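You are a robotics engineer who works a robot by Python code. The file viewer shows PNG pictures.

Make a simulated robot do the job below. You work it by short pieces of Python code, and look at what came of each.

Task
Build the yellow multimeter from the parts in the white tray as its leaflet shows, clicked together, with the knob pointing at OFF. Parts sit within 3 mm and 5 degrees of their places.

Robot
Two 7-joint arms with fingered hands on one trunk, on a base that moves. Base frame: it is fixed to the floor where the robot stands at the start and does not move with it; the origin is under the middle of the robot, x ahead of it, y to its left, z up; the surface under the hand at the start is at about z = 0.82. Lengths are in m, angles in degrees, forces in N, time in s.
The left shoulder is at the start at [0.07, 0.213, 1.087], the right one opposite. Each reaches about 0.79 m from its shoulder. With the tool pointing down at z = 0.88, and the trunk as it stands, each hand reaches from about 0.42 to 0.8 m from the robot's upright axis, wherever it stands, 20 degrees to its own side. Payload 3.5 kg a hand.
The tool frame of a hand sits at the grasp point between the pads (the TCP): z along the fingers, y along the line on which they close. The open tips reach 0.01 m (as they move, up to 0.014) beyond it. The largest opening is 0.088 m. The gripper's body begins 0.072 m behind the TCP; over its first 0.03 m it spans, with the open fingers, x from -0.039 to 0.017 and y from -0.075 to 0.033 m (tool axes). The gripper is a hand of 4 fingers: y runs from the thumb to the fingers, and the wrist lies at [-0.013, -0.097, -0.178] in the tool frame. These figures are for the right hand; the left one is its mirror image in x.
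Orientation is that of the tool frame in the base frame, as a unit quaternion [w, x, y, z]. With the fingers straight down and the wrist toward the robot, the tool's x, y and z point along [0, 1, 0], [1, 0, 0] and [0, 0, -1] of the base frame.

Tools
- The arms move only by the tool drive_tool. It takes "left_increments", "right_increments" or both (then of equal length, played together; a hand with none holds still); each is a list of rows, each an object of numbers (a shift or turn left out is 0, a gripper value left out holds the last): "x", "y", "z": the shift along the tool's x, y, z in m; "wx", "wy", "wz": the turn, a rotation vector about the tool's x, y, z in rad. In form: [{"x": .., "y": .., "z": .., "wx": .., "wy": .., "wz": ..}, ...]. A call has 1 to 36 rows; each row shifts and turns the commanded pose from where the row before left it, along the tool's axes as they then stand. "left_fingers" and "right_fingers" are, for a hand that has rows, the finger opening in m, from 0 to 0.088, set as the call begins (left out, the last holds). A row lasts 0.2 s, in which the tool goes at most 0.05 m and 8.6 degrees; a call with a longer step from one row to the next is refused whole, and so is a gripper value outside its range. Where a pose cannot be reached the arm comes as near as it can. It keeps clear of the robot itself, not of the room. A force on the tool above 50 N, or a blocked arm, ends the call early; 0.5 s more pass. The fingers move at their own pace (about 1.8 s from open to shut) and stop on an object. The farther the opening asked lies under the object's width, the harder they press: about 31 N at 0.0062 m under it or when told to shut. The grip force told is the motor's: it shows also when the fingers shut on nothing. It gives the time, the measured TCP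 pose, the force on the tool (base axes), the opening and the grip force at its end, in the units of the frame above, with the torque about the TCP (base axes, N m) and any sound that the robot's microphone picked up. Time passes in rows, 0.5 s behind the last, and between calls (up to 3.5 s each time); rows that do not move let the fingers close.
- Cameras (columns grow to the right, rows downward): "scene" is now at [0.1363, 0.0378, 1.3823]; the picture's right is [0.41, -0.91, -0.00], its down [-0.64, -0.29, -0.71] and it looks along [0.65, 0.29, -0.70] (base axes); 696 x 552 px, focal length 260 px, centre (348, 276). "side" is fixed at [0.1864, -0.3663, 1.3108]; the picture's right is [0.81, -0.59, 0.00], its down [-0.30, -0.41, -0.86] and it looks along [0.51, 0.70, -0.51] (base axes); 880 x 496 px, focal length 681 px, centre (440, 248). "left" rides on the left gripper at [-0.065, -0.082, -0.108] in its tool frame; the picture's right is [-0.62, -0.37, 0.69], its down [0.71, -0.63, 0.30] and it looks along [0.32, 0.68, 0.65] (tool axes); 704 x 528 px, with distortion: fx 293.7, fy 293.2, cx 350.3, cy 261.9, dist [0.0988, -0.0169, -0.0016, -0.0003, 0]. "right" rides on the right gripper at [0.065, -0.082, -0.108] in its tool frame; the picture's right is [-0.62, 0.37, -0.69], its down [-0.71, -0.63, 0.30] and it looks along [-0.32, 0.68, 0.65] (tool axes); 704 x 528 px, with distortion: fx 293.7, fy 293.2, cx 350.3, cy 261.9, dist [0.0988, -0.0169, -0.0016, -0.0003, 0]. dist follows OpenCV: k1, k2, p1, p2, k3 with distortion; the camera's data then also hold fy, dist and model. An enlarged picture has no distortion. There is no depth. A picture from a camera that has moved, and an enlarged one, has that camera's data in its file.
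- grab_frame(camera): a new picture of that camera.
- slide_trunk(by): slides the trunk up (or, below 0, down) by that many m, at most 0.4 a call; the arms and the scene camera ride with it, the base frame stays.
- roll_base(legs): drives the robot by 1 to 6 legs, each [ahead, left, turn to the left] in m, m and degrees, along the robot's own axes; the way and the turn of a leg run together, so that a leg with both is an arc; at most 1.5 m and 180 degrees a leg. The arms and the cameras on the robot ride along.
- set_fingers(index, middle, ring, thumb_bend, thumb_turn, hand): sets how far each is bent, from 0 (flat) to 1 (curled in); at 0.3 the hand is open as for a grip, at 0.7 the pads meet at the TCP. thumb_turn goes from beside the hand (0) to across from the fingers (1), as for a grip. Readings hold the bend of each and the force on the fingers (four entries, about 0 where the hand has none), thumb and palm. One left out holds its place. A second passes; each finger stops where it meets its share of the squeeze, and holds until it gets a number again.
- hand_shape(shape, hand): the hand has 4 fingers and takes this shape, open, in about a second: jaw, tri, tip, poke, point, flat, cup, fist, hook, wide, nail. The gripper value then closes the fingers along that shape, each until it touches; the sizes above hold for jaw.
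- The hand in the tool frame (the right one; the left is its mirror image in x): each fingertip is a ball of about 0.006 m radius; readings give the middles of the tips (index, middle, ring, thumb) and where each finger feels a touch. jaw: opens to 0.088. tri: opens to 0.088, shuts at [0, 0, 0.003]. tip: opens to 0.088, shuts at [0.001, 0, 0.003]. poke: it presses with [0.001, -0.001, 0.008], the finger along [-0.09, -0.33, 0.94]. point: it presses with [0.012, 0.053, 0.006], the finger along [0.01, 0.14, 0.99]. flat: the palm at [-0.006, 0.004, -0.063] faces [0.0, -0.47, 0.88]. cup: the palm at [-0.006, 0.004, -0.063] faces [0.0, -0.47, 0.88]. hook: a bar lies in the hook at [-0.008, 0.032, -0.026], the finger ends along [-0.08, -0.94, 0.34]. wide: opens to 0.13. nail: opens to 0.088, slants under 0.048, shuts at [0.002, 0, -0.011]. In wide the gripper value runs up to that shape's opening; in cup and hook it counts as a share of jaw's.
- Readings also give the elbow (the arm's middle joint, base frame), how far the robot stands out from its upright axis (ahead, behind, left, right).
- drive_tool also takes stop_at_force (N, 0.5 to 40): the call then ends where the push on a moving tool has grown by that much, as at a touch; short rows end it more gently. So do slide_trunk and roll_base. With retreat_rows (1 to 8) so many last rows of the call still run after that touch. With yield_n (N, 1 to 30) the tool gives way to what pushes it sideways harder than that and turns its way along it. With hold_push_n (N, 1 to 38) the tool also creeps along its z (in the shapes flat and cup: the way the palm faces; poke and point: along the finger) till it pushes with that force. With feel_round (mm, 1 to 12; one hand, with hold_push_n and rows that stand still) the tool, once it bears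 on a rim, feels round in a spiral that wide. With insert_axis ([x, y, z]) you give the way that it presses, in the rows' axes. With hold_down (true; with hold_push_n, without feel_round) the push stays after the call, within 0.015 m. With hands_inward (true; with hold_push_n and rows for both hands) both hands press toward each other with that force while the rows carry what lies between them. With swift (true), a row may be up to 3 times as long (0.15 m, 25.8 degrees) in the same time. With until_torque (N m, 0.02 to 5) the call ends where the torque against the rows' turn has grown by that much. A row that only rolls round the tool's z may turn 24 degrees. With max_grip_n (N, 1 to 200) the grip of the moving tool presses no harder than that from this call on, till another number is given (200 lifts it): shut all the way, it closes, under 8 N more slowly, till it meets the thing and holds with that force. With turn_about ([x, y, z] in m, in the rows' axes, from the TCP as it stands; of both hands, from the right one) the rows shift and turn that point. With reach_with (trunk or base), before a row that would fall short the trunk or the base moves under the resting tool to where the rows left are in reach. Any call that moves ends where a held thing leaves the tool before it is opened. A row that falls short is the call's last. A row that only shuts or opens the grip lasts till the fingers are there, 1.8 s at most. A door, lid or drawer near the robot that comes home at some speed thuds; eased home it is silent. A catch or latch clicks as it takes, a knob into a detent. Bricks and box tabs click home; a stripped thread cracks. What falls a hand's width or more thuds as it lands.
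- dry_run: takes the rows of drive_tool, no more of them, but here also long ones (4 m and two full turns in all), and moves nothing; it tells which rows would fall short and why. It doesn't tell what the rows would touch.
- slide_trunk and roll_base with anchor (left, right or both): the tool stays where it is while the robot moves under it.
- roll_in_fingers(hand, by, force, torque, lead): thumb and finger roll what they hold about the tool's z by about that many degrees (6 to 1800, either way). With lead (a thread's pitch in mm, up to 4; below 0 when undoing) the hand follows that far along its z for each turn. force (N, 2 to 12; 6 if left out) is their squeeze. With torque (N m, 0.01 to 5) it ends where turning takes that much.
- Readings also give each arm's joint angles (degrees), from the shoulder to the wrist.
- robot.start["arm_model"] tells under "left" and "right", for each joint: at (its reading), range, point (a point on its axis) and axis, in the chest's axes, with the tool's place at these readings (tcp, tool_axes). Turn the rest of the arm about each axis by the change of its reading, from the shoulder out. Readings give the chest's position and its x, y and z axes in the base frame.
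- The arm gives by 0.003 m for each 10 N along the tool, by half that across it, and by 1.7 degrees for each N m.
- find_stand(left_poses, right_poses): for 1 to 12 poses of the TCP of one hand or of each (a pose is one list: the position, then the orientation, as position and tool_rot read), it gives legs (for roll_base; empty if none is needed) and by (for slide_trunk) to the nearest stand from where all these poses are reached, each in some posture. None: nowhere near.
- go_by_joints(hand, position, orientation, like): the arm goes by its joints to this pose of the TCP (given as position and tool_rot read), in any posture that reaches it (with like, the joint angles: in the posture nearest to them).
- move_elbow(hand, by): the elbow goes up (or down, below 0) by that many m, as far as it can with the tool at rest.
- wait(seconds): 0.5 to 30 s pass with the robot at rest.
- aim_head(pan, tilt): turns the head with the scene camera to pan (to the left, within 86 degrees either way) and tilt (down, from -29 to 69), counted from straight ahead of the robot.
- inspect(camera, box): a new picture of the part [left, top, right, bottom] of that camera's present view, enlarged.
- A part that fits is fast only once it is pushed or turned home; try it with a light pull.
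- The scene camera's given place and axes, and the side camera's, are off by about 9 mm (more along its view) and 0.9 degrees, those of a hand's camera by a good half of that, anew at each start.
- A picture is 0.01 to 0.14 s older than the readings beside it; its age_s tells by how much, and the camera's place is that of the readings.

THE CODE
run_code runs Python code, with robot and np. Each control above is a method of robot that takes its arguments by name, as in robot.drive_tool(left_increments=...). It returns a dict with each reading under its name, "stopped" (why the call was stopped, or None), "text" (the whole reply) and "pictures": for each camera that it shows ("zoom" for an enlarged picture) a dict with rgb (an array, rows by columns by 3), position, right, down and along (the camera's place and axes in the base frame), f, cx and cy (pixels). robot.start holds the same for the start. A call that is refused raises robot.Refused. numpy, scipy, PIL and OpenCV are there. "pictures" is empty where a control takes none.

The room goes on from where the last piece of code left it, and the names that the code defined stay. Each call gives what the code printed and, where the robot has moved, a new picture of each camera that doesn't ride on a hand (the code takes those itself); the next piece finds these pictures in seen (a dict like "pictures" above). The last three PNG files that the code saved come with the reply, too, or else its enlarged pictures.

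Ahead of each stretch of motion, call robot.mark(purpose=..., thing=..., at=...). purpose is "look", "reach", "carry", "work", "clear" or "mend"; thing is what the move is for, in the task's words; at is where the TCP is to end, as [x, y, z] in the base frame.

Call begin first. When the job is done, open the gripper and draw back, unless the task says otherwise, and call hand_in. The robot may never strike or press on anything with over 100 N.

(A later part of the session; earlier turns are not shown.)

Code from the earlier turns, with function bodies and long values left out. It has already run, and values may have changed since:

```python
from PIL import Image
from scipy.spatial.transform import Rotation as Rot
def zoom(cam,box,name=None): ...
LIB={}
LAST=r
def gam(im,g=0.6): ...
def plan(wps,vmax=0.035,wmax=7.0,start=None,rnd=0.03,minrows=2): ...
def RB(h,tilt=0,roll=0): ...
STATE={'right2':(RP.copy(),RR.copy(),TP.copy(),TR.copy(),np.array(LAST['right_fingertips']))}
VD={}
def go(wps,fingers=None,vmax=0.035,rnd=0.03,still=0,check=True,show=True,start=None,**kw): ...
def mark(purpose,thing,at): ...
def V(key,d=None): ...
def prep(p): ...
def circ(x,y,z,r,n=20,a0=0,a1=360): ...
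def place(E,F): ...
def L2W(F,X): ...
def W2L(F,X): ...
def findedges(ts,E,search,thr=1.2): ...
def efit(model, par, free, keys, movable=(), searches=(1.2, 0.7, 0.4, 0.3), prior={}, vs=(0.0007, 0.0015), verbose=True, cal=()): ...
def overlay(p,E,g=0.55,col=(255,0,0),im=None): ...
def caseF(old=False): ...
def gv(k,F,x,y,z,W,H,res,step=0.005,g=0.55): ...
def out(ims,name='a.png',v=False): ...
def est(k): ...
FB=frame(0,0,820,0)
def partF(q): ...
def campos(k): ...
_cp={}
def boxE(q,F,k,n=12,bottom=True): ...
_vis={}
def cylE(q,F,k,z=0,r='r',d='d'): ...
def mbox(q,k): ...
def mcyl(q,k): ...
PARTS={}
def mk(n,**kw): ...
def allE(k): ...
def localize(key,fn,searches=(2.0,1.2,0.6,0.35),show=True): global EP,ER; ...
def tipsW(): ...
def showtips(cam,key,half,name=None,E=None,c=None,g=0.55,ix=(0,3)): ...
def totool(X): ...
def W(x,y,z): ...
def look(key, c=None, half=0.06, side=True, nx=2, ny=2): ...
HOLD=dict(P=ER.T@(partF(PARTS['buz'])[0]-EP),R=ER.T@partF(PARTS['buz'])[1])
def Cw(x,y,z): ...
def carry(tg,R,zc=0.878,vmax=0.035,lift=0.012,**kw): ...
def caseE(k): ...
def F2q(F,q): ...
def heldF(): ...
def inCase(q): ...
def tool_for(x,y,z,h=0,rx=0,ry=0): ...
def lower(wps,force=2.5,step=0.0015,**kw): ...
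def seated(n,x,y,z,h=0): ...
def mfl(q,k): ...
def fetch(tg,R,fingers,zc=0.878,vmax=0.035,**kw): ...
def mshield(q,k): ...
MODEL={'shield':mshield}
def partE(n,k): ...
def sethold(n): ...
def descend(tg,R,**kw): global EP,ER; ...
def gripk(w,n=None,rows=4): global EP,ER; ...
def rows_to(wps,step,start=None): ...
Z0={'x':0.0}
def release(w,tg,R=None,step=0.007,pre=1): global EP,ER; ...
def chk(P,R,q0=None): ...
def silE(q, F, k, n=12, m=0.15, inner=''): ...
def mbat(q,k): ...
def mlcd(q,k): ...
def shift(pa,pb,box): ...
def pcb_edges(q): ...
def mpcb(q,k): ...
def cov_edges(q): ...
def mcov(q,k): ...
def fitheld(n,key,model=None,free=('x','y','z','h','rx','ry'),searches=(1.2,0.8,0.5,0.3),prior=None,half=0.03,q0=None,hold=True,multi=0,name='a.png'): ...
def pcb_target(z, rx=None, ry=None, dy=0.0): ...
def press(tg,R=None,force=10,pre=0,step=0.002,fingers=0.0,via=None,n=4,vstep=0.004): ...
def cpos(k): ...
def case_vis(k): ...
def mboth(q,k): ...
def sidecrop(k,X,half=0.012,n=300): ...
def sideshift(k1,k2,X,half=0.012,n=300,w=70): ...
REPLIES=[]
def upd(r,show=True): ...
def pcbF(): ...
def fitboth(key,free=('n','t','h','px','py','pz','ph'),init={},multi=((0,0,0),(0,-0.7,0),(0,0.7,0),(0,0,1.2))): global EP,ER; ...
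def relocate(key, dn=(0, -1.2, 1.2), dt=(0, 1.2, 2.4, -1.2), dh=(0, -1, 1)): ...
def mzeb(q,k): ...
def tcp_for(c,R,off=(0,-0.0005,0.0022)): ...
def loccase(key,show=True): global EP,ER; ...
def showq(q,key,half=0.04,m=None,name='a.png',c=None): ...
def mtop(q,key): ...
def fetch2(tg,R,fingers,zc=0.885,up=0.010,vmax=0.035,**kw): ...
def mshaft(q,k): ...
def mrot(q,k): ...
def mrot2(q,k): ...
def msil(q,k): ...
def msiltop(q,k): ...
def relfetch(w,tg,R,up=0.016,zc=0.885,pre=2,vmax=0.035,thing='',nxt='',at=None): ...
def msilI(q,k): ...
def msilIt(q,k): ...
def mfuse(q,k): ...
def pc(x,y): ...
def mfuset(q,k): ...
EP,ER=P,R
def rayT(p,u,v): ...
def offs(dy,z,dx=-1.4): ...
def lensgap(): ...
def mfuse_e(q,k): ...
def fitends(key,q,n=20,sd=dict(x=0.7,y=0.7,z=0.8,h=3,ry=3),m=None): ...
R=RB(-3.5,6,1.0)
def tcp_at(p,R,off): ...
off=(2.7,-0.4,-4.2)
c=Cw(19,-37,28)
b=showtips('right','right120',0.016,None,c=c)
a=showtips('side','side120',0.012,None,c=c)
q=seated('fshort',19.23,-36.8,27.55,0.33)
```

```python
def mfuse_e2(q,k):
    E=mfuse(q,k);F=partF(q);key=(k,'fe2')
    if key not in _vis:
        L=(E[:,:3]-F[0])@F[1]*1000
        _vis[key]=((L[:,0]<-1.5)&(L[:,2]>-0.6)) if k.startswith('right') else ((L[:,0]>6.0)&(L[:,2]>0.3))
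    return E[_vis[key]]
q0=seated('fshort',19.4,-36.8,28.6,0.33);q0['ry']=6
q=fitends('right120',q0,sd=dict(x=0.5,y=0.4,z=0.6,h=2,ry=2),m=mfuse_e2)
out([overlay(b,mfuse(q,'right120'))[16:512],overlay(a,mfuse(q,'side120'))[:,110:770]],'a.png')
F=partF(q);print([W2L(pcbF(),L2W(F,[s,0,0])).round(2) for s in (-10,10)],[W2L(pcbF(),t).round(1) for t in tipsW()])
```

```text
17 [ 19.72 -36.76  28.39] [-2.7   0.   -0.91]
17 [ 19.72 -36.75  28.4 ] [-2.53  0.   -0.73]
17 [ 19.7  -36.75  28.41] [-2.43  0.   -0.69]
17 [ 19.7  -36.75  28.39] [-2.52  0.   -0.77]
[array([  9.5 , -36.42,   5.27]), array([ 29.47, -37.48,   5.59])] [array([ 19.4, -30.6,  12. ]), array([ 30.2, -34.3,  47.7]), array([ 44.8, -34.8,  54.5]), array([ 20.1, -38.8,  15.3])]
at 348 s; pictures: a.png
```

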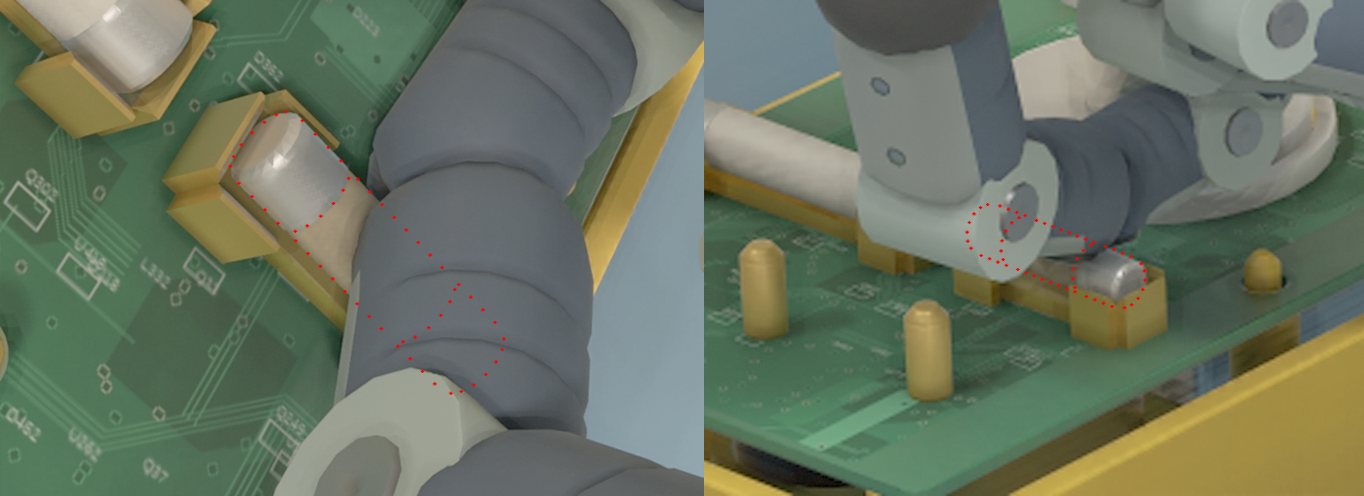

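```python
r=upd(robot.drive_tool(right_increments=[{'x':0.0004}]*2+[Z0]*3,hold_push_n=12))
look('right121',Cw(19,-37,30))
loccase('right121');print(LAST['right_fingertips'])
q=fitends('right121',seated('fshort',19.3,-36.8,27.8,0.33),sd=dict(x=0.5,y=0.4,z=0.6,h=2,ry=2),m=mfuse_e2)
showq(seated('fshort',19.23,-36.8,27.55,0.33),'right121',0.016)
```

```text
t 348.7 stop: None | B [0.799  0.2409 0.8432] read-cam [-0.7 -0.2 -1.1] h -3.52 tilt 5.48 1.03 F [0.1, -1.1, 11.8] T [0.05, 0.02, -0.01] w 0.0 gf 4.0 ff [0.0, 0.0, 0.0, 0.0, 15.4, 0.0]
   > right joints allow a turn about the tool's z of: [80.0, -100.0]
   > heard: snap
score 197 tool in case [ 22.09 -35.31  22.73] vs read [0.5 1.4 0.6]
[[0.0041, 0.0034, -0.0108], [-0.0068, -0.003, -0.0455], [-0.0213, -0.0038, -0.0526], [0.0009, -0.0049, -0.013]]
17 [ 20.07 -36.61  26.12] [-6.23  0.   -8.34]
16 [ 20.08 -36.62  26.14] [-6.16  0.   -8.1 ]
16 [ 20.06 -36.62  26.16] [-6.11  0.   -8.11]
15 [ 20.1  -36.58  26.07] [-6.25  0.   -8.33]
at 349 s; pictures: scene, side, a.png
```

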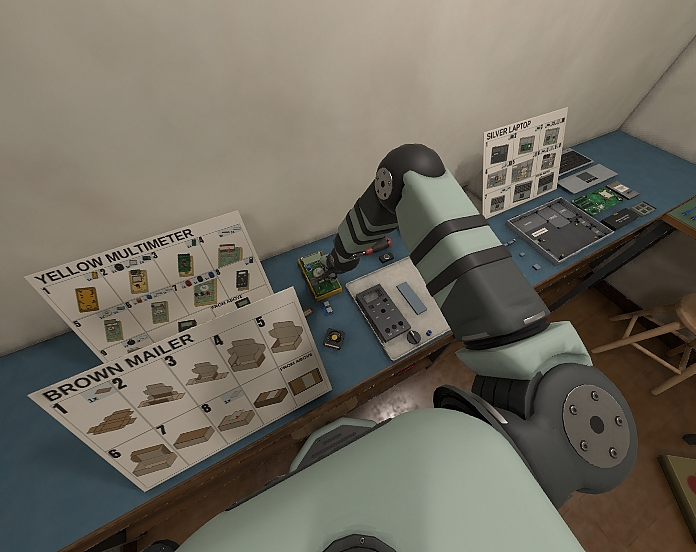

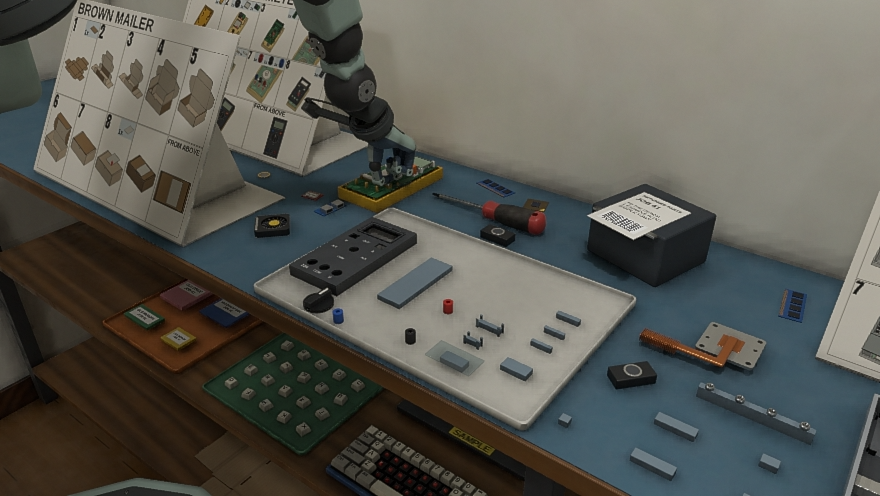

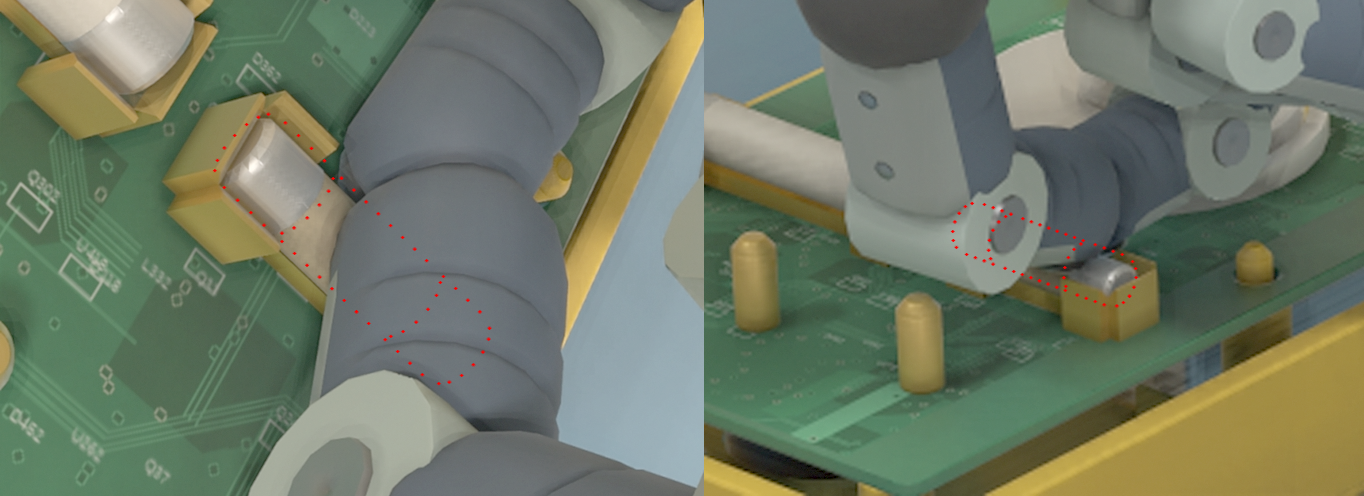

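```python
mark("clear","short fuse",EP+[0,0,0.018])
go([(EP+[0,0,0.022],ER)],vmax=0.010,check=False)
look('right122',Cw(5,-40,30))
loccase('right122')
def mfuse_t(q,k):
    E=mfuse(q,k);F=partF(q);key=(k,q['id'],'ft')
    if key not in _vis: L=(E[:,:3]-F[0])@F[1]*1000;_vis[key]=(L[:,2]>0.3)|(abs(L[:,0])<q['L']/2-5.5)
    return E[_vis[key]]
q1=fitends('right122',seated('fshort',19.23,-36.8,27.55,0.33),n=5,sd=dict(x=0.3,y=0.3,z=0.4,h=1,ry=1),m=mfuse_t)
q2=fitends('right122',seated('flong',-14.77,-37.0,28.1,0.33),n=5,sd=dict(x=0.3,y=0.3,z=0.4,h=1,ry=1),m=mfuse_t)
c=Cw(3,-42,28);b=showtips('right','right122',0.035,None,c=c);a=showtips('side','side122',0.03,None,c=c)
out([overlay(b,np.vstack([mfuse_t(q,'right122') for q in (q1,q2)]))[16:512],overlay(a,np.vstack([mfuse_t(q,'side122') for q in (q1,q2)]))[:,110:770]],'a.png')
LIB['side123']=[zoom('side',[270,270,417,353])];LIB['side124']=[zoom('side',[370,280,480,342])]
Image.fromarray(gam(LIB['side123'][0]['rgb'],0.6)).save('b.png');print(PARTS['jred'],PARTS['jblack'])
```

```text
t 350.0 stop: None | B [0.7972 0.24   0.8586] read-cam [-1.4  0.7 -0.1] h -3.50 tilt 5.85 0.97 F [0.8, 0.3, 0.9] T [-0.02, -0.02, 0.01] w 0.0 gf 4.4 ff [0.0, 0.0, 0.0, 0.1, 0.0, 0.0]
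   > right joints allow a turn about the tool's z of: [90.0, -110.0]
score 207 tool in case [ 21.78 -37.23  38.62] vs read [0.7 1.6 0.1]
44 [ 19.01 -36.81  26.84] [ 0.11  0.   -0.61]
44 [ 18.98 -36.83  26.84] [-0.12  0.   -0.8 ]
44 [ 18.98 -36.83  26.84] [-0.21  0.   -0.87]
43 [ 20.15 -37.09  27.22] [ 0.08  0.   -0.21]
49 [-14.84 -36.94  28.03] [-0.19  0.   -0.56]
49 [-14.85 -36.94  28.03] [-0.18  0.   -0.54]
49 [-14.84 -36.94  28.03] [-0.2   0.   -0.58]
49 [-14.85 -36.94  28.03] [-0.2   0.   -0.57]
{'id': 'jred', 'x': 16.86614012002208, 'y': 607.4780415286803, 'z': 17.950078872215553, 'r': 6.155336846073815, 'd': 14.056237102096503, 'ri': 2.4824645242286283} {'id': 'jblack', 'x': 16.324324821697942, 'y': 535.3877811717945, 'z': 18.056840898160637, 'r': 6.120970425126577, 'd': 14.175416190749328, 'ri': 2.5463402620422704}
at 350 s; pictures: scene, side, a.png, b.png
```

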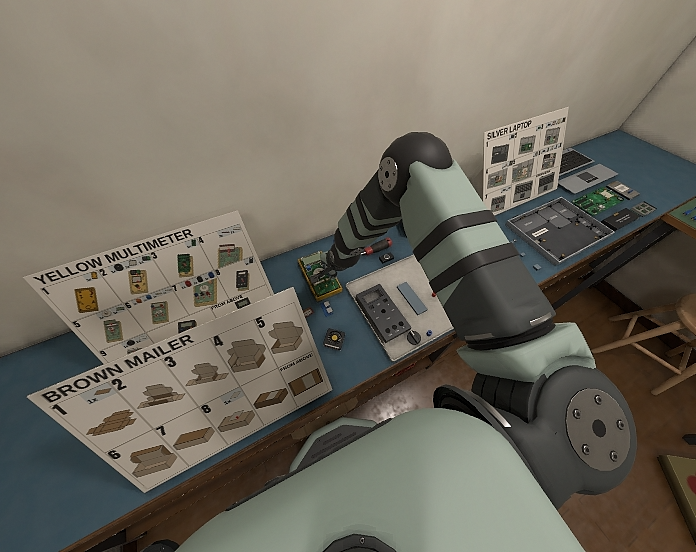

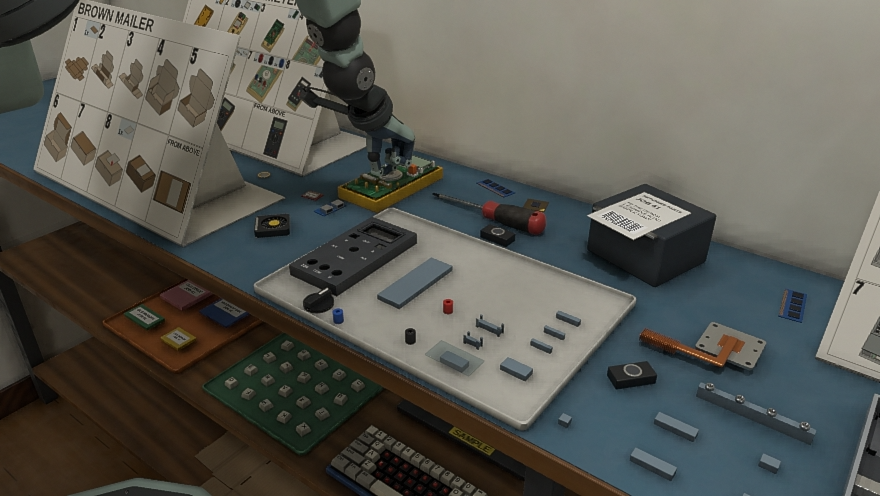

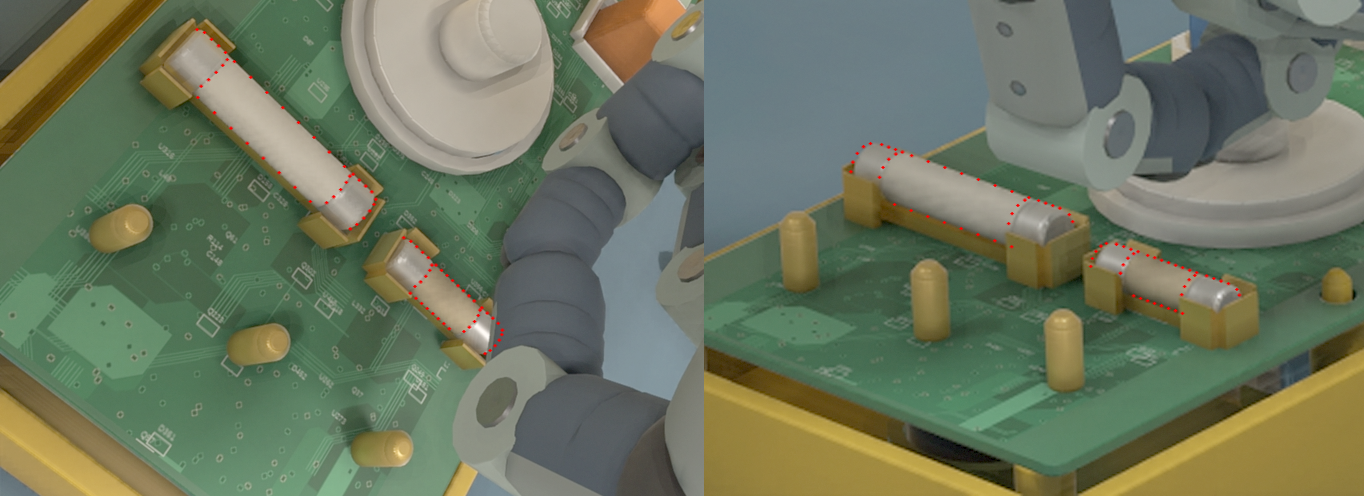

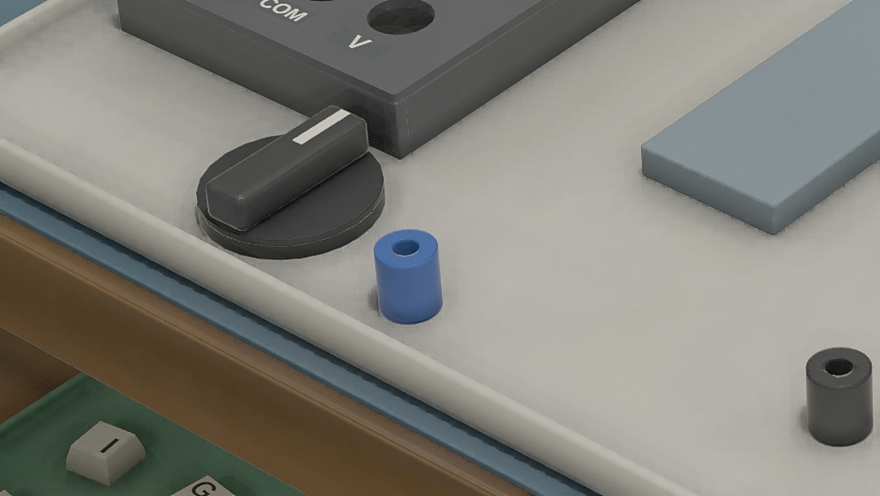

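```python
def mjack(q,k):
    F=partF(q)
    if k not in _cp: _cp[k]=V(k)[0]['position']
    key=(k,q.get('id'),'j')
    if key not in _vis: c=W2L(F,_cp[k]);_vis[key]=np.degrees(np.arctan2(c[1],c[0]))
    a=_vis[key];E=[circ(0,0,-0.1,q['r']-0.1,20),circ(0,0,-q['d'],q['r'],10,a-70,a+85),circ(0,0,0,q['ri'],12)]
    for s in (-88,88):
        an=np.radians(a+s);E.append(np.array([[q['r']*np.cos(an),q['r']*np.sin(an),-z,0,0,1] for z in np.linspace(1.5,q['d']-1.5,8)]))
    return place(np.vstack(E),F)
q=dict(PARTS['jred']);q.update(id='jblue',x=-76.1,y=514.4,z=18.0,h=0,rx=0,ry=0)
q=efit(mjack,q,['x','y'],['side123'],searches=(1.5,0.8,0.4));PARTS['jblue']=q
for n in ('jred','jblack'):
    qq=dict(PARTS[n]);qq.update(h=0,rx=0,ry=0);PARTS[n]=efit(mjack,qq,['x','y','z','r','d'],['side124','right110','right111','right91'],searches=(0.6,0.4,0.3));MODEL[n]=mjack
MODEL['jblue']=mjack
def mpin(q,k):
    F=(L2W(pcbF(),[q['x'],q['y'],0]),pcbF()[1]);c=W2L(F,V(k)[0]['position']);a=np.degrees(np.arctan2(c[1],c[0]));E=[circ(0,0,0.1,q['r'],8,a-70,a+85)]
    for s in (-89,89):
        an=np.radians(a+s);E.append(np.array([[q['r']*np.cos(an),q['r']*np.sin(an),z,0,0,1] for z in np.linspace(1,7,7)]))
    return place(np.vstack(E),F)
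for x in (-22,0,22): efit(mpin,dict(x=x,y=-59,r=2.2),['x','y','r'],['right122','side122','right101'],searches=(0.8,0.5,0.3))
out([gv('side123',FB,-100,515,10,700,500,0.00016),gv('right122',pcbF(),0,-55,10,700,500,0.0001)],'a.png')
```

```text
x=-75.64(0.09) y=514.12(0.09)
   side123 inl 50/58 med 0.088 
x=16.91(0.02) y=607.48(0.03) z=17.91(0.05) r=6.32(0.02) d=13.63(0.09)
   side124 inl 46/58 med 0.092 
   right110 inl 56/58 med 0.048 
   right111 inl 53/58 med 0.066 
   right91 inl 56/58 med 0.052 
x=16.32(0.02) y=535.43(0.02) z=17.94(0.05) r=6.34(0.02) d=13.48(0.13)
   side124 inl 45/58 med 0.074 
   right110 inl 54/58 med 0.078 
   right111 inl 58/58 med 0.070 
   right91 inl 56/58 med 0.044 
x=-21.73(0.05) y=-58.86(0.06) r=2.26(0.03)
   right122 inl 22/22 med 0.018 
   side122 inl 21/22 med 0.130 
   right101 inl 22/22 med 0.046 
x=0.35(0.06) y=-58.92(0.05) r=2.23(0.03)
   right122 inl 22/22 med 0.016 
   side122 inl 22/22 med 0.121 
   right101 inl 22/22 med 0.056 
x=22.38(0.07) y=-58.99(0.05) r=2.22(0.03)
   right122 inl 22/22 med 0.030 
   side122 inl 22/22 med 0.143 
   right101 inl 21/22 med 0.045
at 350 s; pictures: a.png
```

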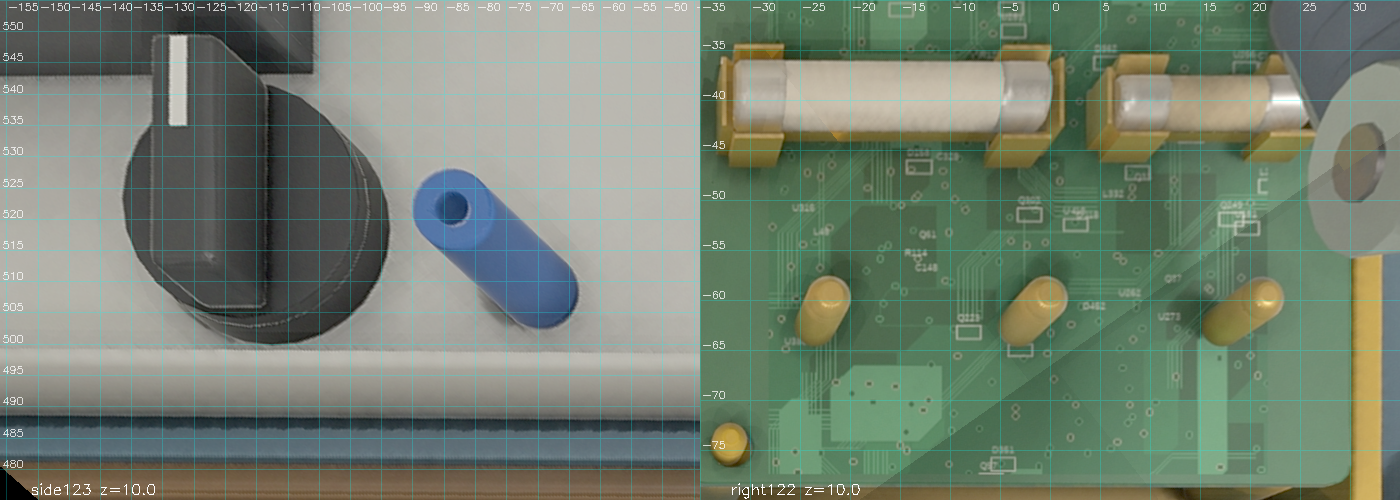

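```python
PIN={'jblue':pc(-21.8,-58.93),'jblack':pc(0.2,-58.95),'jred':pc(22.2,-59.0)};print(PIN)
ntj=np.array([-0.04,-0.045,1]);ntj/=np.linalg.norm(ntj);QJ=Rot.align_vectors([[0,0,1]],[ntj])[0].as_matrix()
def jackpose(n,h,dz=0):
    q=PARTS[n];R=RB(h)@QJ;return W(q['x'],q['y'],q['z']-3.6+dz)-R@np.array([-0.0008,0.0005,0.0029]),R
tg,R=jackpose('jblue',60,26);print(chk(tg,R))
mark("reach","blue jack",jackpose('jblue',60)[0])
fetch2(tg,R,None,up=0.008,zc=0.878)
P,R_=EP,ER
r=upd(robot.hand_shape(shape='tri',hand='right'));EP,ER=P,R_
look('right125',W(-76,514,14))
localize('right125',lambda k: np.vstack([partE(n,k) for n in ['jblue','cov']]))
showq(PARTS['jblue'],'right125',0.04,m=mjack)
```

```text
{'jblue': (np.float64(-21.44022785931241), np.float64(-58.9745808572577)), 'jblack': (np.float64(0.5595224315828703), np.float64(-58.86787032239433)), 'jred': (np.float64(22.559445509118845), np.float64(-58.79115928993979))}
(array([ 122.,   45.,  -39.,  116.,  -48.,  -17., -114.]), np.float64(0.0), array([ 0.48, -0.01,  1.31]), array([ 0.48, -0.03,  1.04]))
t 353.7 stop: None | B [0.5143 0.0744 0.8643] read-cam [-0.3  0.1 -1. ] h 59.86 tilt -2.29 2.14 F [0.4, -0.7, 0.1] T [0.02, 0.03, 0.02] w 0.0 gf 3.9 ff [0.1, 0.1, 0.0, 0.1, 0.0, 0.0]
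   > right joints allow a turn about the tool's z of: [90.0, -110.0]
t 354.6 stop: None | B [0.5143 0.0744 0.8643] read-cam [-0.3  0.1 -1. ] h 59.87 tilt -2.29 2.12 F [-0.5, -0.1, -0.2] T [0.0, -0.01, 0.04] w 0.0795 gf 0.1 ff [0.1, 0.0, 0.0, 0.1, 0.0, 0.0]

   right125 inl 139/258 med 0.102 (array([ 0.4, -0.5, -0.5]), array([ 0.04, -0.07, -0.03]))
tool [-73.77 514.69  43.94] h 59.84 tilt -2.34 2.07 vs read [ 0.8 -0.6  0.6]
at 355 s; pictures: scene, side, a.png
```

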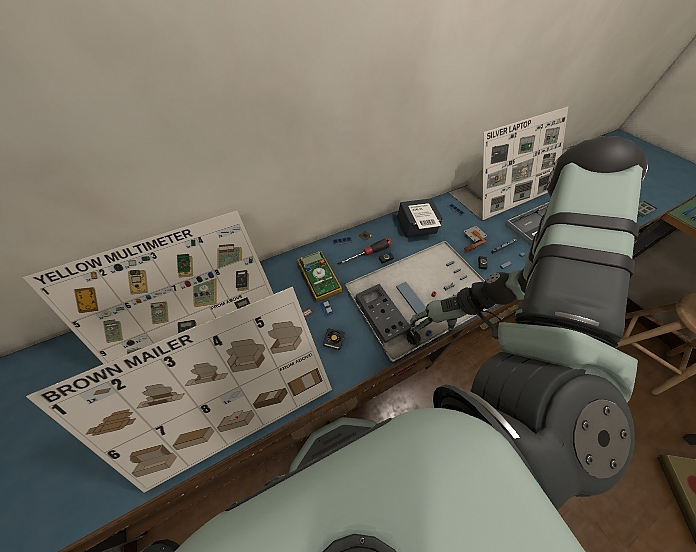

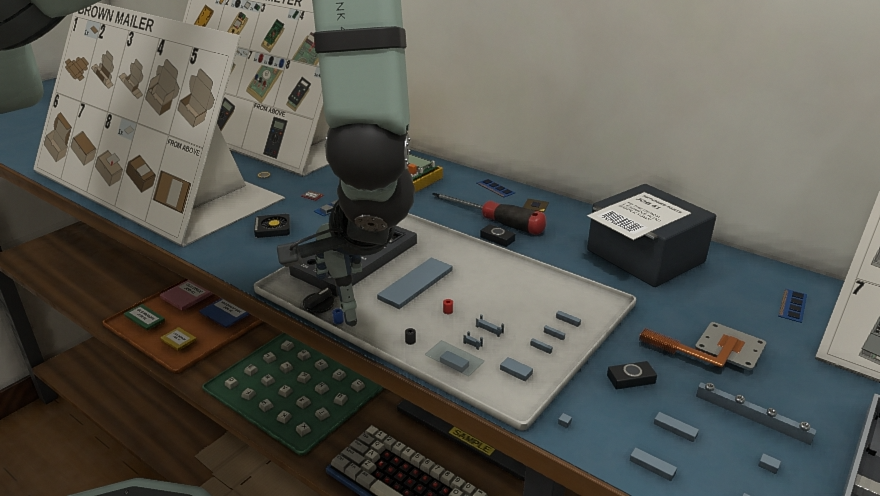

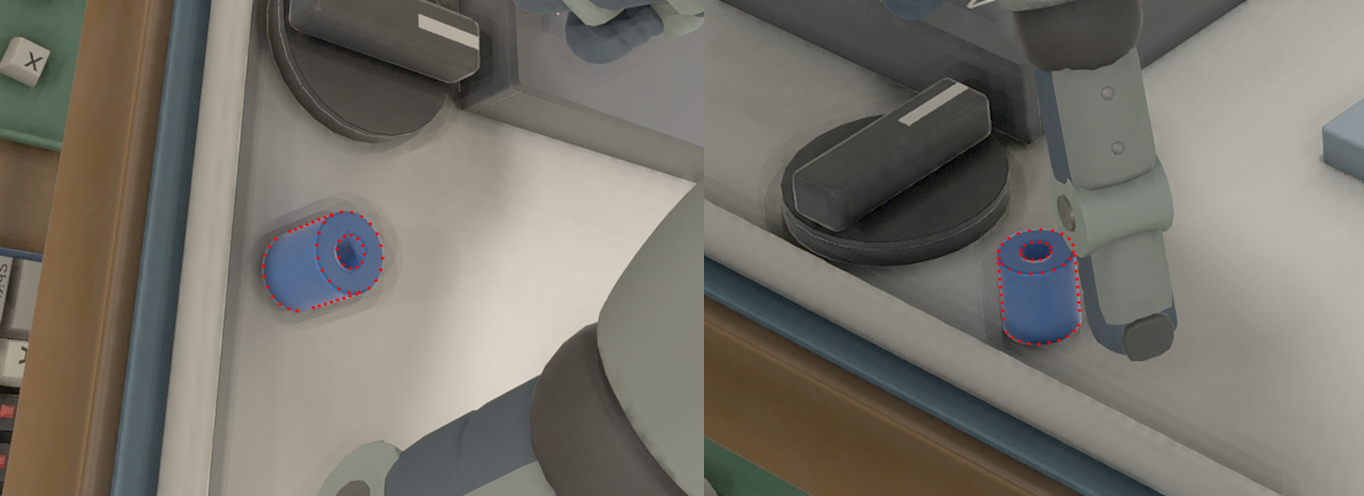

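```python
q=dict(PARTS['jblue']);q.update(r=6.33,d=13.55,z=17.92)
PARTS['jblue']=efit(mjack,q,['x','y'],['side123','right125'],searches=(0.6,0.4,0.3))
localize('right125',lambda k: np.vstack([partE(n,k) for n in ['jblue','cov']]))
tg,R=jackpose('jblue',60,0.4);t1,_=jackpose('jblue',60,17)
rows=plan([(t1,R)],vmax=0.0025,start=(EP,ER),rnd=0.001)[:]+plan([(tg,R)],vmax=0.007,start=(t1,R),rnd=0.001)
print(len(rows))
r=upd(robot.drive_tool(right_increments=rows,right_fingers=0.019))
look('right126',W(-76,514,14))
localize('right126',lambda k: np.vstack([partE(n,k) for n in ['jblue','cov']]))
Fj=partF(PARTS['jblue']);print((ER.T@(Fj[0]-[0,0,0.0036]-EP)*1000).round(1),LAST['right_fingertips'])
showq(PARTS['jblue'],'right126',0.03,m=mjack)
```

```text
x=-75.56(0.04) y=514.10(0.04)
   side123 inl 51/58 med 0.126 
   right125 inl 57/58 med 0.054 

   right125 inl 148/258 med 0.071 (array([ 0.3, -0.6, -0.5]), array([ 0.04, -0.07, -0.04]))
tool [-73.74 514.63  43.98] h 59.83 tilt -2.34 2.06 vs read [ 0.7 -0.6  0.7]
11
t 359.1 stop: None | B [0.5123 0.074  0.837 ] read-cam [-0.8  1.3  1.2] h 59.92 tilt -2.46 2.22 F [-0.5, -0.3, -0.6] T [0.04, -0.03, 0.01] w 0.0202 gf 0.1 ff [0.1, 0.1, 0.0, 0.0, 0.0, 0.0]
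   > right joints allow a turn about the tool's z of: [90.0, -110.0]

   right126 inl 124/258 med 0.066 (array([-0.2,  0.9,  0.2]), array([ 0.  , -0.01, -0.04]))
tool [-74.9  512.35  17.17] h 59.87 tilt -2.46 2.22 vs read [ 0.6 -0.4 -1. ]
[-1.3  1.3  2.9] [[0.0062, 0.0142, 0.0024], [-0.008, 0.0164, 0.0031], [-0.021, -0.0057, -0.0472], [-0.0002, -0.0158, 0.0016]]
at 359 s; pictures: scene, side, a.png
```

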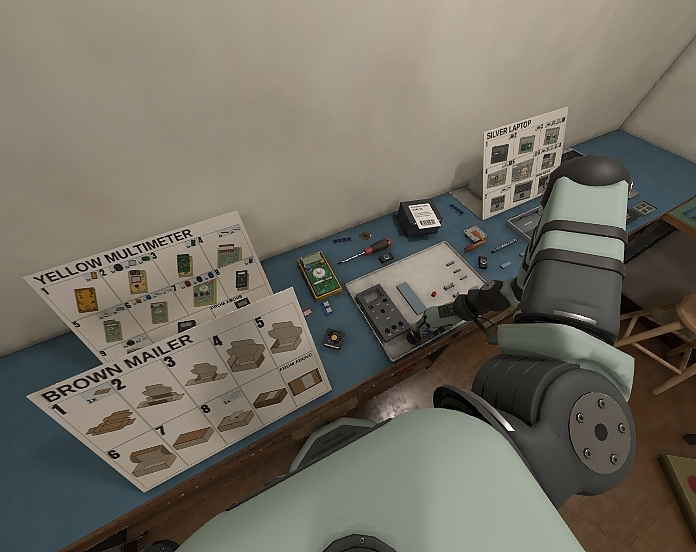

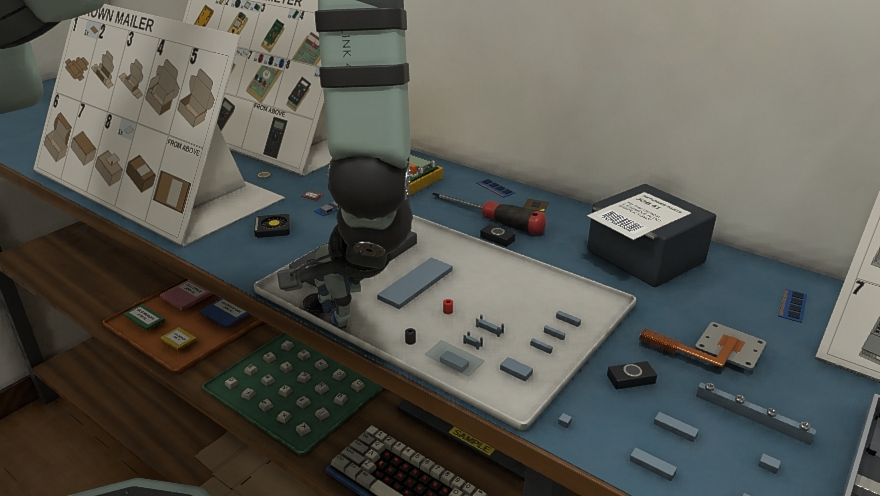

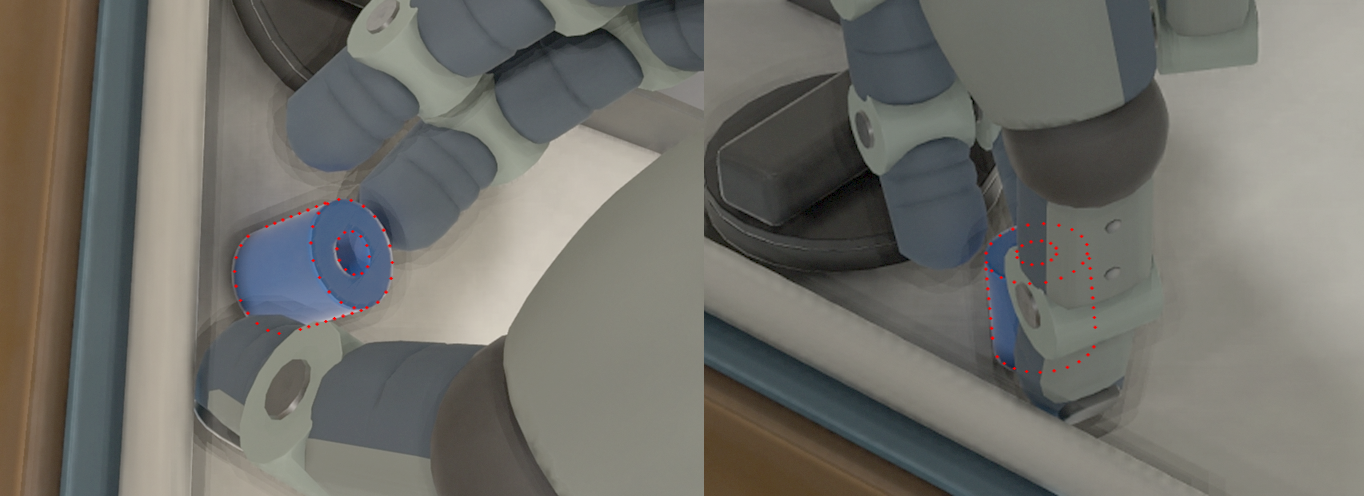

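```python
gripk(0.0035,4,rows=6)
look('right127',W(-76,514,14))
VD['right127']=VD['right126'].copy()+np.r_[STATE['right126'][0]-STATE['right127'][0],0,0,0]*0
localize('right127',lambda k: np.vstack([partE(n,k) for n in ['cov']]))
sethold('jblue')
q=fitheld('jblue','right127',half=0.022,multi=12,prior=dict(x=1.2,y=1.2,z=0.8,rx=4,ry=4));print(HOLD)
F=partF(q);print('tips in part',[W2L(F,t).round(1) for t in tipsW()])
```

```text
t 361.2 stop: None | B [0.5123 0.0739 0.8371] read-cam [-0.7  1.3  1.2] h 59.94 tilt -2.45 2.20 F [-0.6, 0.5, -0.3] T [0.0, 0.0, -0.03] w 0.0066 gf 4.0 ff [0.7, 2.0, 0.0, 0.0, 2.5, 0.0]
   > right joints allow a turn about the tool's z of: [90.0, -110.0]
tips [[0.0083, 0.0089, 0.0028], [-0.0071, 0.0095, 0.0038], [-0.0208, -0.0045, -0.0516], [0.001, -0.0099, 0.0023]] {'right_touch': [[0.0048, 0.0049, 0.0023], [-0.0046, 0.0056, 0.0027], None, [0.0015, -0.0048, 0.0028]]}

   right127 inl 72/200 med 0.024 (array([-0.3,  0.5,  0.3]), array([-0.02, -0.06,  0.03]))
tool [-74.46 512.33  17.48] h 59.97 tilt -2.44 2.14 vs read [ 0.5 -0.7 -0.8]
hold [-0.97  1.85 -0.39]
pred [ 199.36 -313.77   17.92] [2.18 0.   0.  ]
[46, 44, 44, 44, 42, 41, 41, 40, 38, 38, 38, 36]
x=-75.22(0.13) y=513.02(0.19) z=19.01(0.20) rx=-1.60(0.60) ry=2.60(0.63)
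   right127 inl 43/58 med 0.085 
   side127 inl 28/58 med 0.131 
fit  [ 199.74 -314.83   19.01] [ 2.22 -1.6   2.6 ]
{'P': array([-0.0002,  0.0011, -0.0015]), 'R': array([[-0.4994, -0.8663, -0.0095],
       [-0.8663,  0.4992,  0.0173],
       [-0.0102,  0.0169, -0.9998]])}
tips in part [array([-11.1,  -3.4,  -4.2]), array([-3.9, 10.3, -5.1]), array([15.6, 14.2, 50.2]), array([ 8.9, -6.4, -4. ])]
at 361 s; pictures: scene, side, a.png
```

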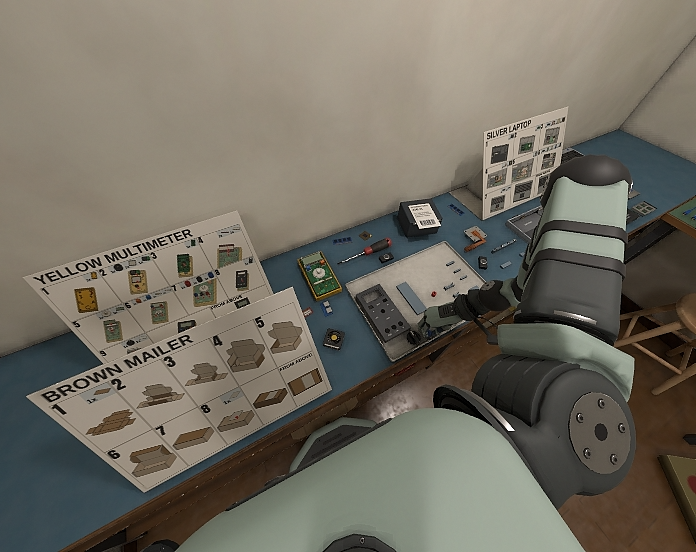

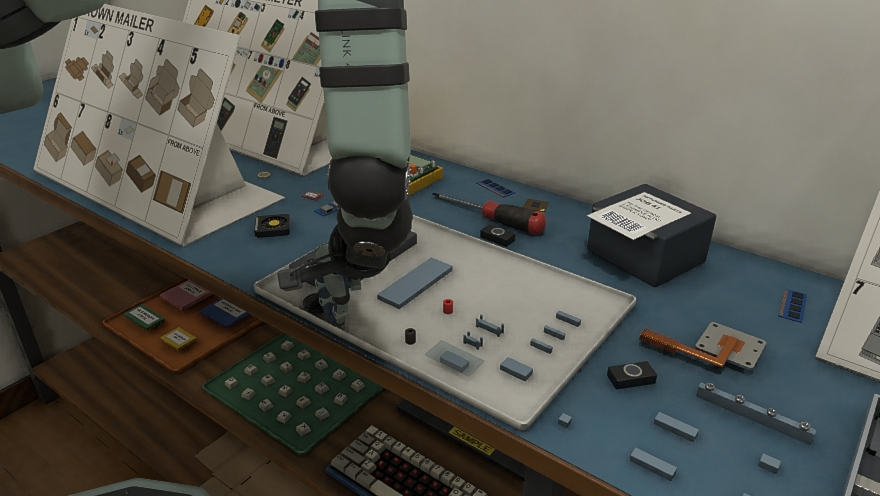

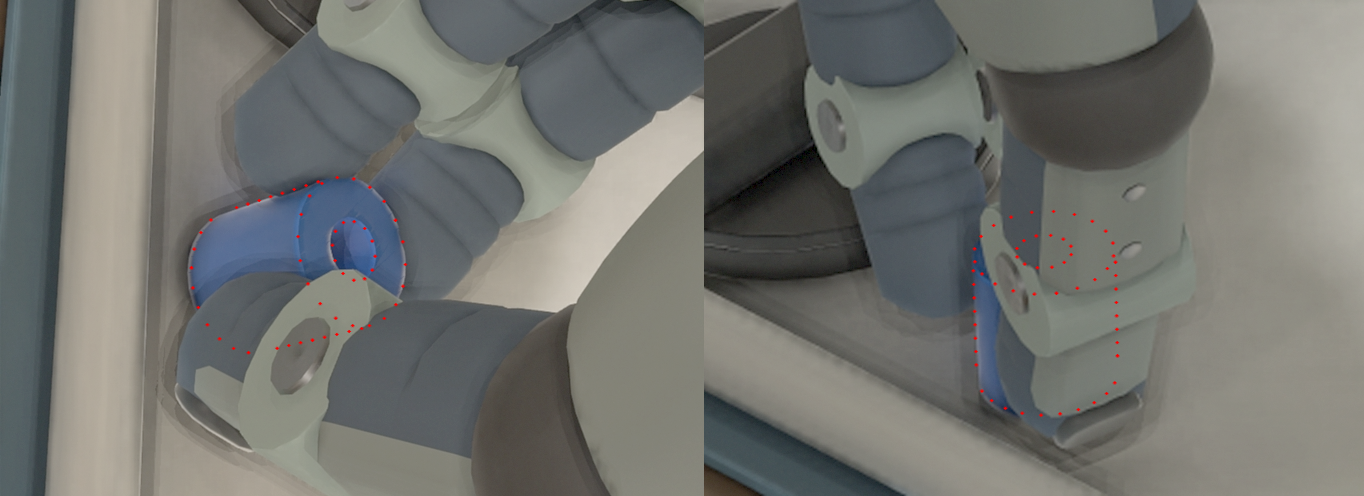

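```python
def jtool(n,z,h=-60,dx=0,dy=0): return tool_for(PIN[n][0]+dx,PIN[n][1]+dy,z,h)
tg,R=jtool('jblue',51.5,-60,0.7,0.7)
mark("carry","blue jack",jtool('jblue',37.2)[0])
carry(tg,R,zc=0.882,lift=0.015,vmax=0.03)
look('right128',Cw(-22,-59,38))
loccase('right128');print(LAST['right_fingertips'])
q=fitheld('jblue','right128',half=0.025,multi=12,prior=dict(x=1,y=1,z=0.8,rx=3,ry=3));print(HOLD)
```

```text
t 365.2 stop: None | B [0.7766 0.2881 0.8698] read-cam [ 0.1 -0.4  1.2] h -1.93 tilt -0.96 -0.27 F [1.0, -0.1, 0.2] T [-0.01, 0.02, 0.0] w 0.006 gf 3.9 ff [1.4, 2.9, 0.0, 0.1, 3.2, 0.0]
   > right joints allow a turn about the tool's z of: [90.0, -250.0]
score 203 tool in case [-24.96 -59.91  51.68] vs read [-1.   2.2  0.7]
[[0.007, 0.0089, 0.0029], [-0.0077, 0.007, 0.0042], [-0.0212, -0.0046, -0.0524], [0.0001, -0.0094, 0.0018]]
pred [-24.81 -58.87  53.19] [-59.81  -0.31   0.11]
[45, 44, 44, 42, 41, 39, 38, 38, 38, 37, 36, 35]
x=-289.92(0.06) y=777.44(0.09) z=52.83(0.07) rx=-1.20(0.55) ry=-5.18(0.63)
   right128 inl 36/58 med 0.093 
   side128 inl 35/58 med 0.172 
fit  [-24.86 -58.77  52.83] [-59.87  -1.2   -5.18]
{'P': array([-0.0001,  0.0012, -0.0011]), 'R': array([[-0.4986, -0.8665,  0.0232],
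       [-0.8608,  0.4981,  0.1048],
       [-0.1023,  0.0323, -0.9942]])}
at 365 s; pictures: scene, side, a.png
```

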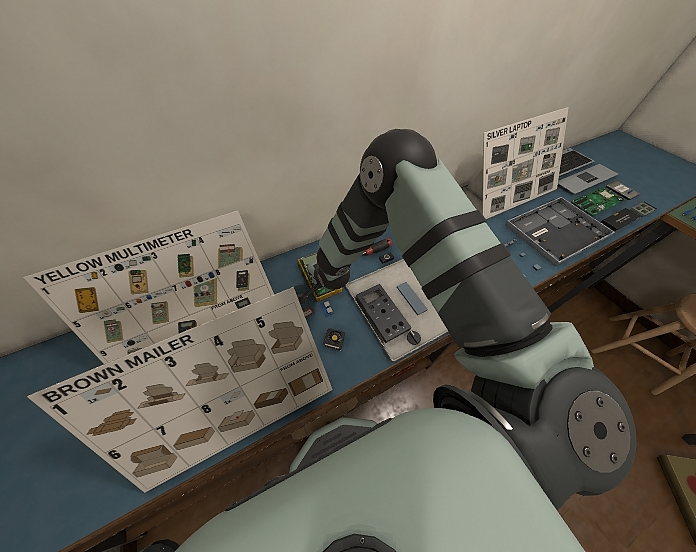

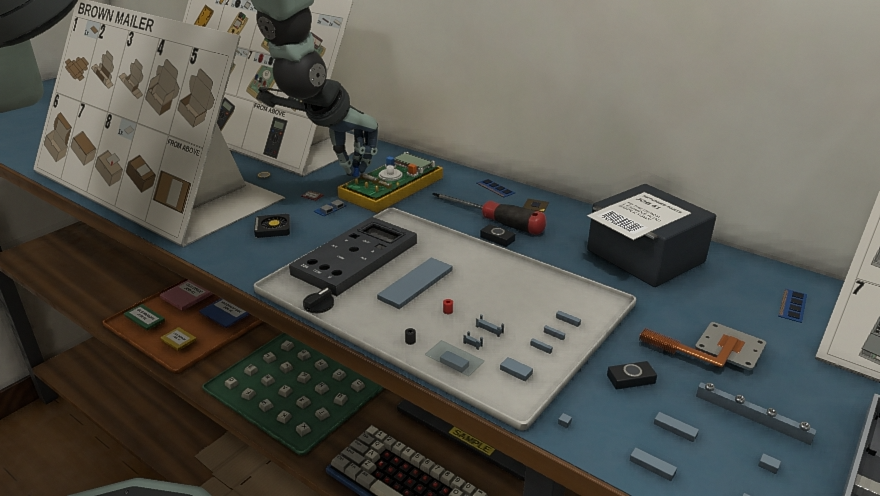

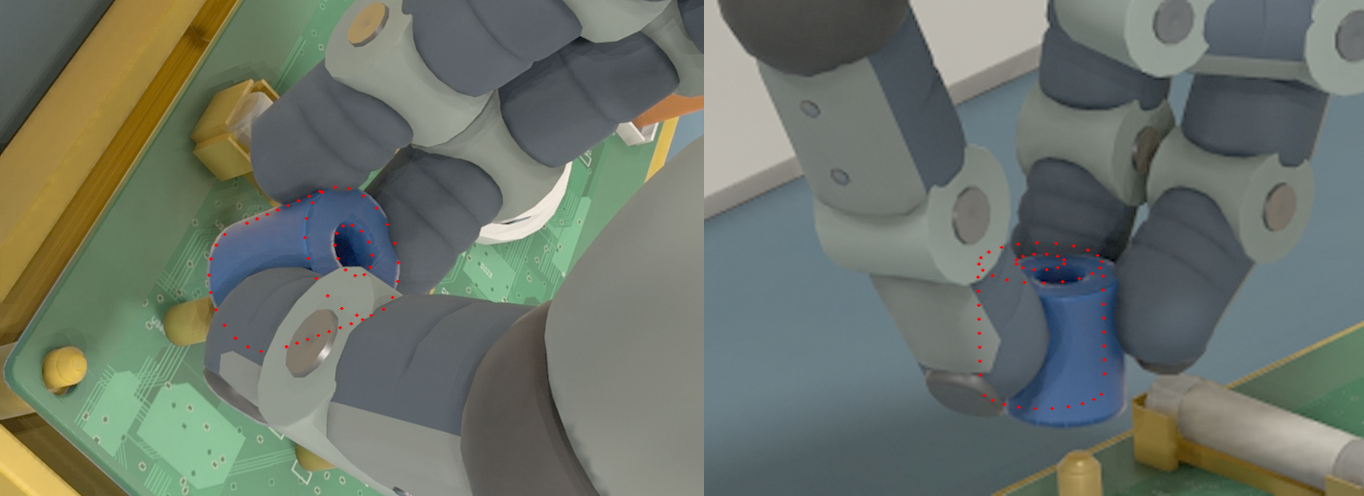

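```python
def alongray(q,key,d):
    F=partF(q);u=F[0]-V(key)[0]['position'];u/=np.linalg.norm(u);return F2q((F[0]+u*d/1000,F[1]),q)
def fitjack(n,key,q0=None,hold=True):
    q0=F2q(heldF(),PARTS[n]) if q0 is None else q0;print('pred',*inCase(q0));sk=key.replace('right','side');res=[];rng=np.random.default_rng(0)
    for d in (-1.5,0,1,2,3):
        for i in range(3):
            qq=alongray(q0,key,d)
            for f in ('rx','ry'): qq[f]+=rng.normal()*3*(i>0)
            qq=efit(mjack,qq,['x','y','z','rx','ry'],[key,sk],searches=(1.0,0.7,0.5,0.3),verbose=False);s=0
            for k in (key,sk):
                E=mjack(qq,k);o=findedges(V(k),E,0.3);p=V(k)[0];ok=~np.isnan(o[:,0]);Xc=(E[ok,:3]-p['position'])@np.stack([p['right'],p['down'],p['along']],1)
                e=((Xc[:,:2]-o[ok,:2]*Xc[:,2:])*o[ok,2:]).sum(1)*1000;s+=np.exp(-(e/0.15)**2).sum()
            res.append((s,qq))
    res.sort(key=lambda t:-t[0])
    for s,qq in res[:4]:
        F=partF(qq);print(round(s),'top',W2L(caseF(),F[0]).round(2),'bottom',W2L(caseF(),L2W(F,[0,0,-14.2])).round(2))
    q=res[0][1];F=partF(q)
    if hold: HOLD.update(P=ER.T@(F[0]-EP),R=ER.T@F[1]);print(HOLD['P'].round(4),HOLD['R'][:,2].round(3))
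    showq(q,key,0.022,m=mjack,c=F[0]-[0,0,0.008]);return q
q=fitjack('jblue','right128')
```

```text
pred [-24.86 -58.77  52.83] [-59.92  -1.2   -5.18]
48 top [-23.94 -57.25  51.09] bottom [-23.72 -58.94  36.99]
47 top [-24.   -57.23  51.1 ] bottom [-24.07 -58.51  36.96]
47 top [-24.01 -57.24  51.1 ] bottom [-24.02 -58.45  36.95]
47 top [-24.02 -57.2   51.09] bottom [-24.06 -58.46  36.94]
[-0.001   0.0026  0.0006] [ 0.012  0.135 -0.991]
at 365 s; pictures: a.png
```

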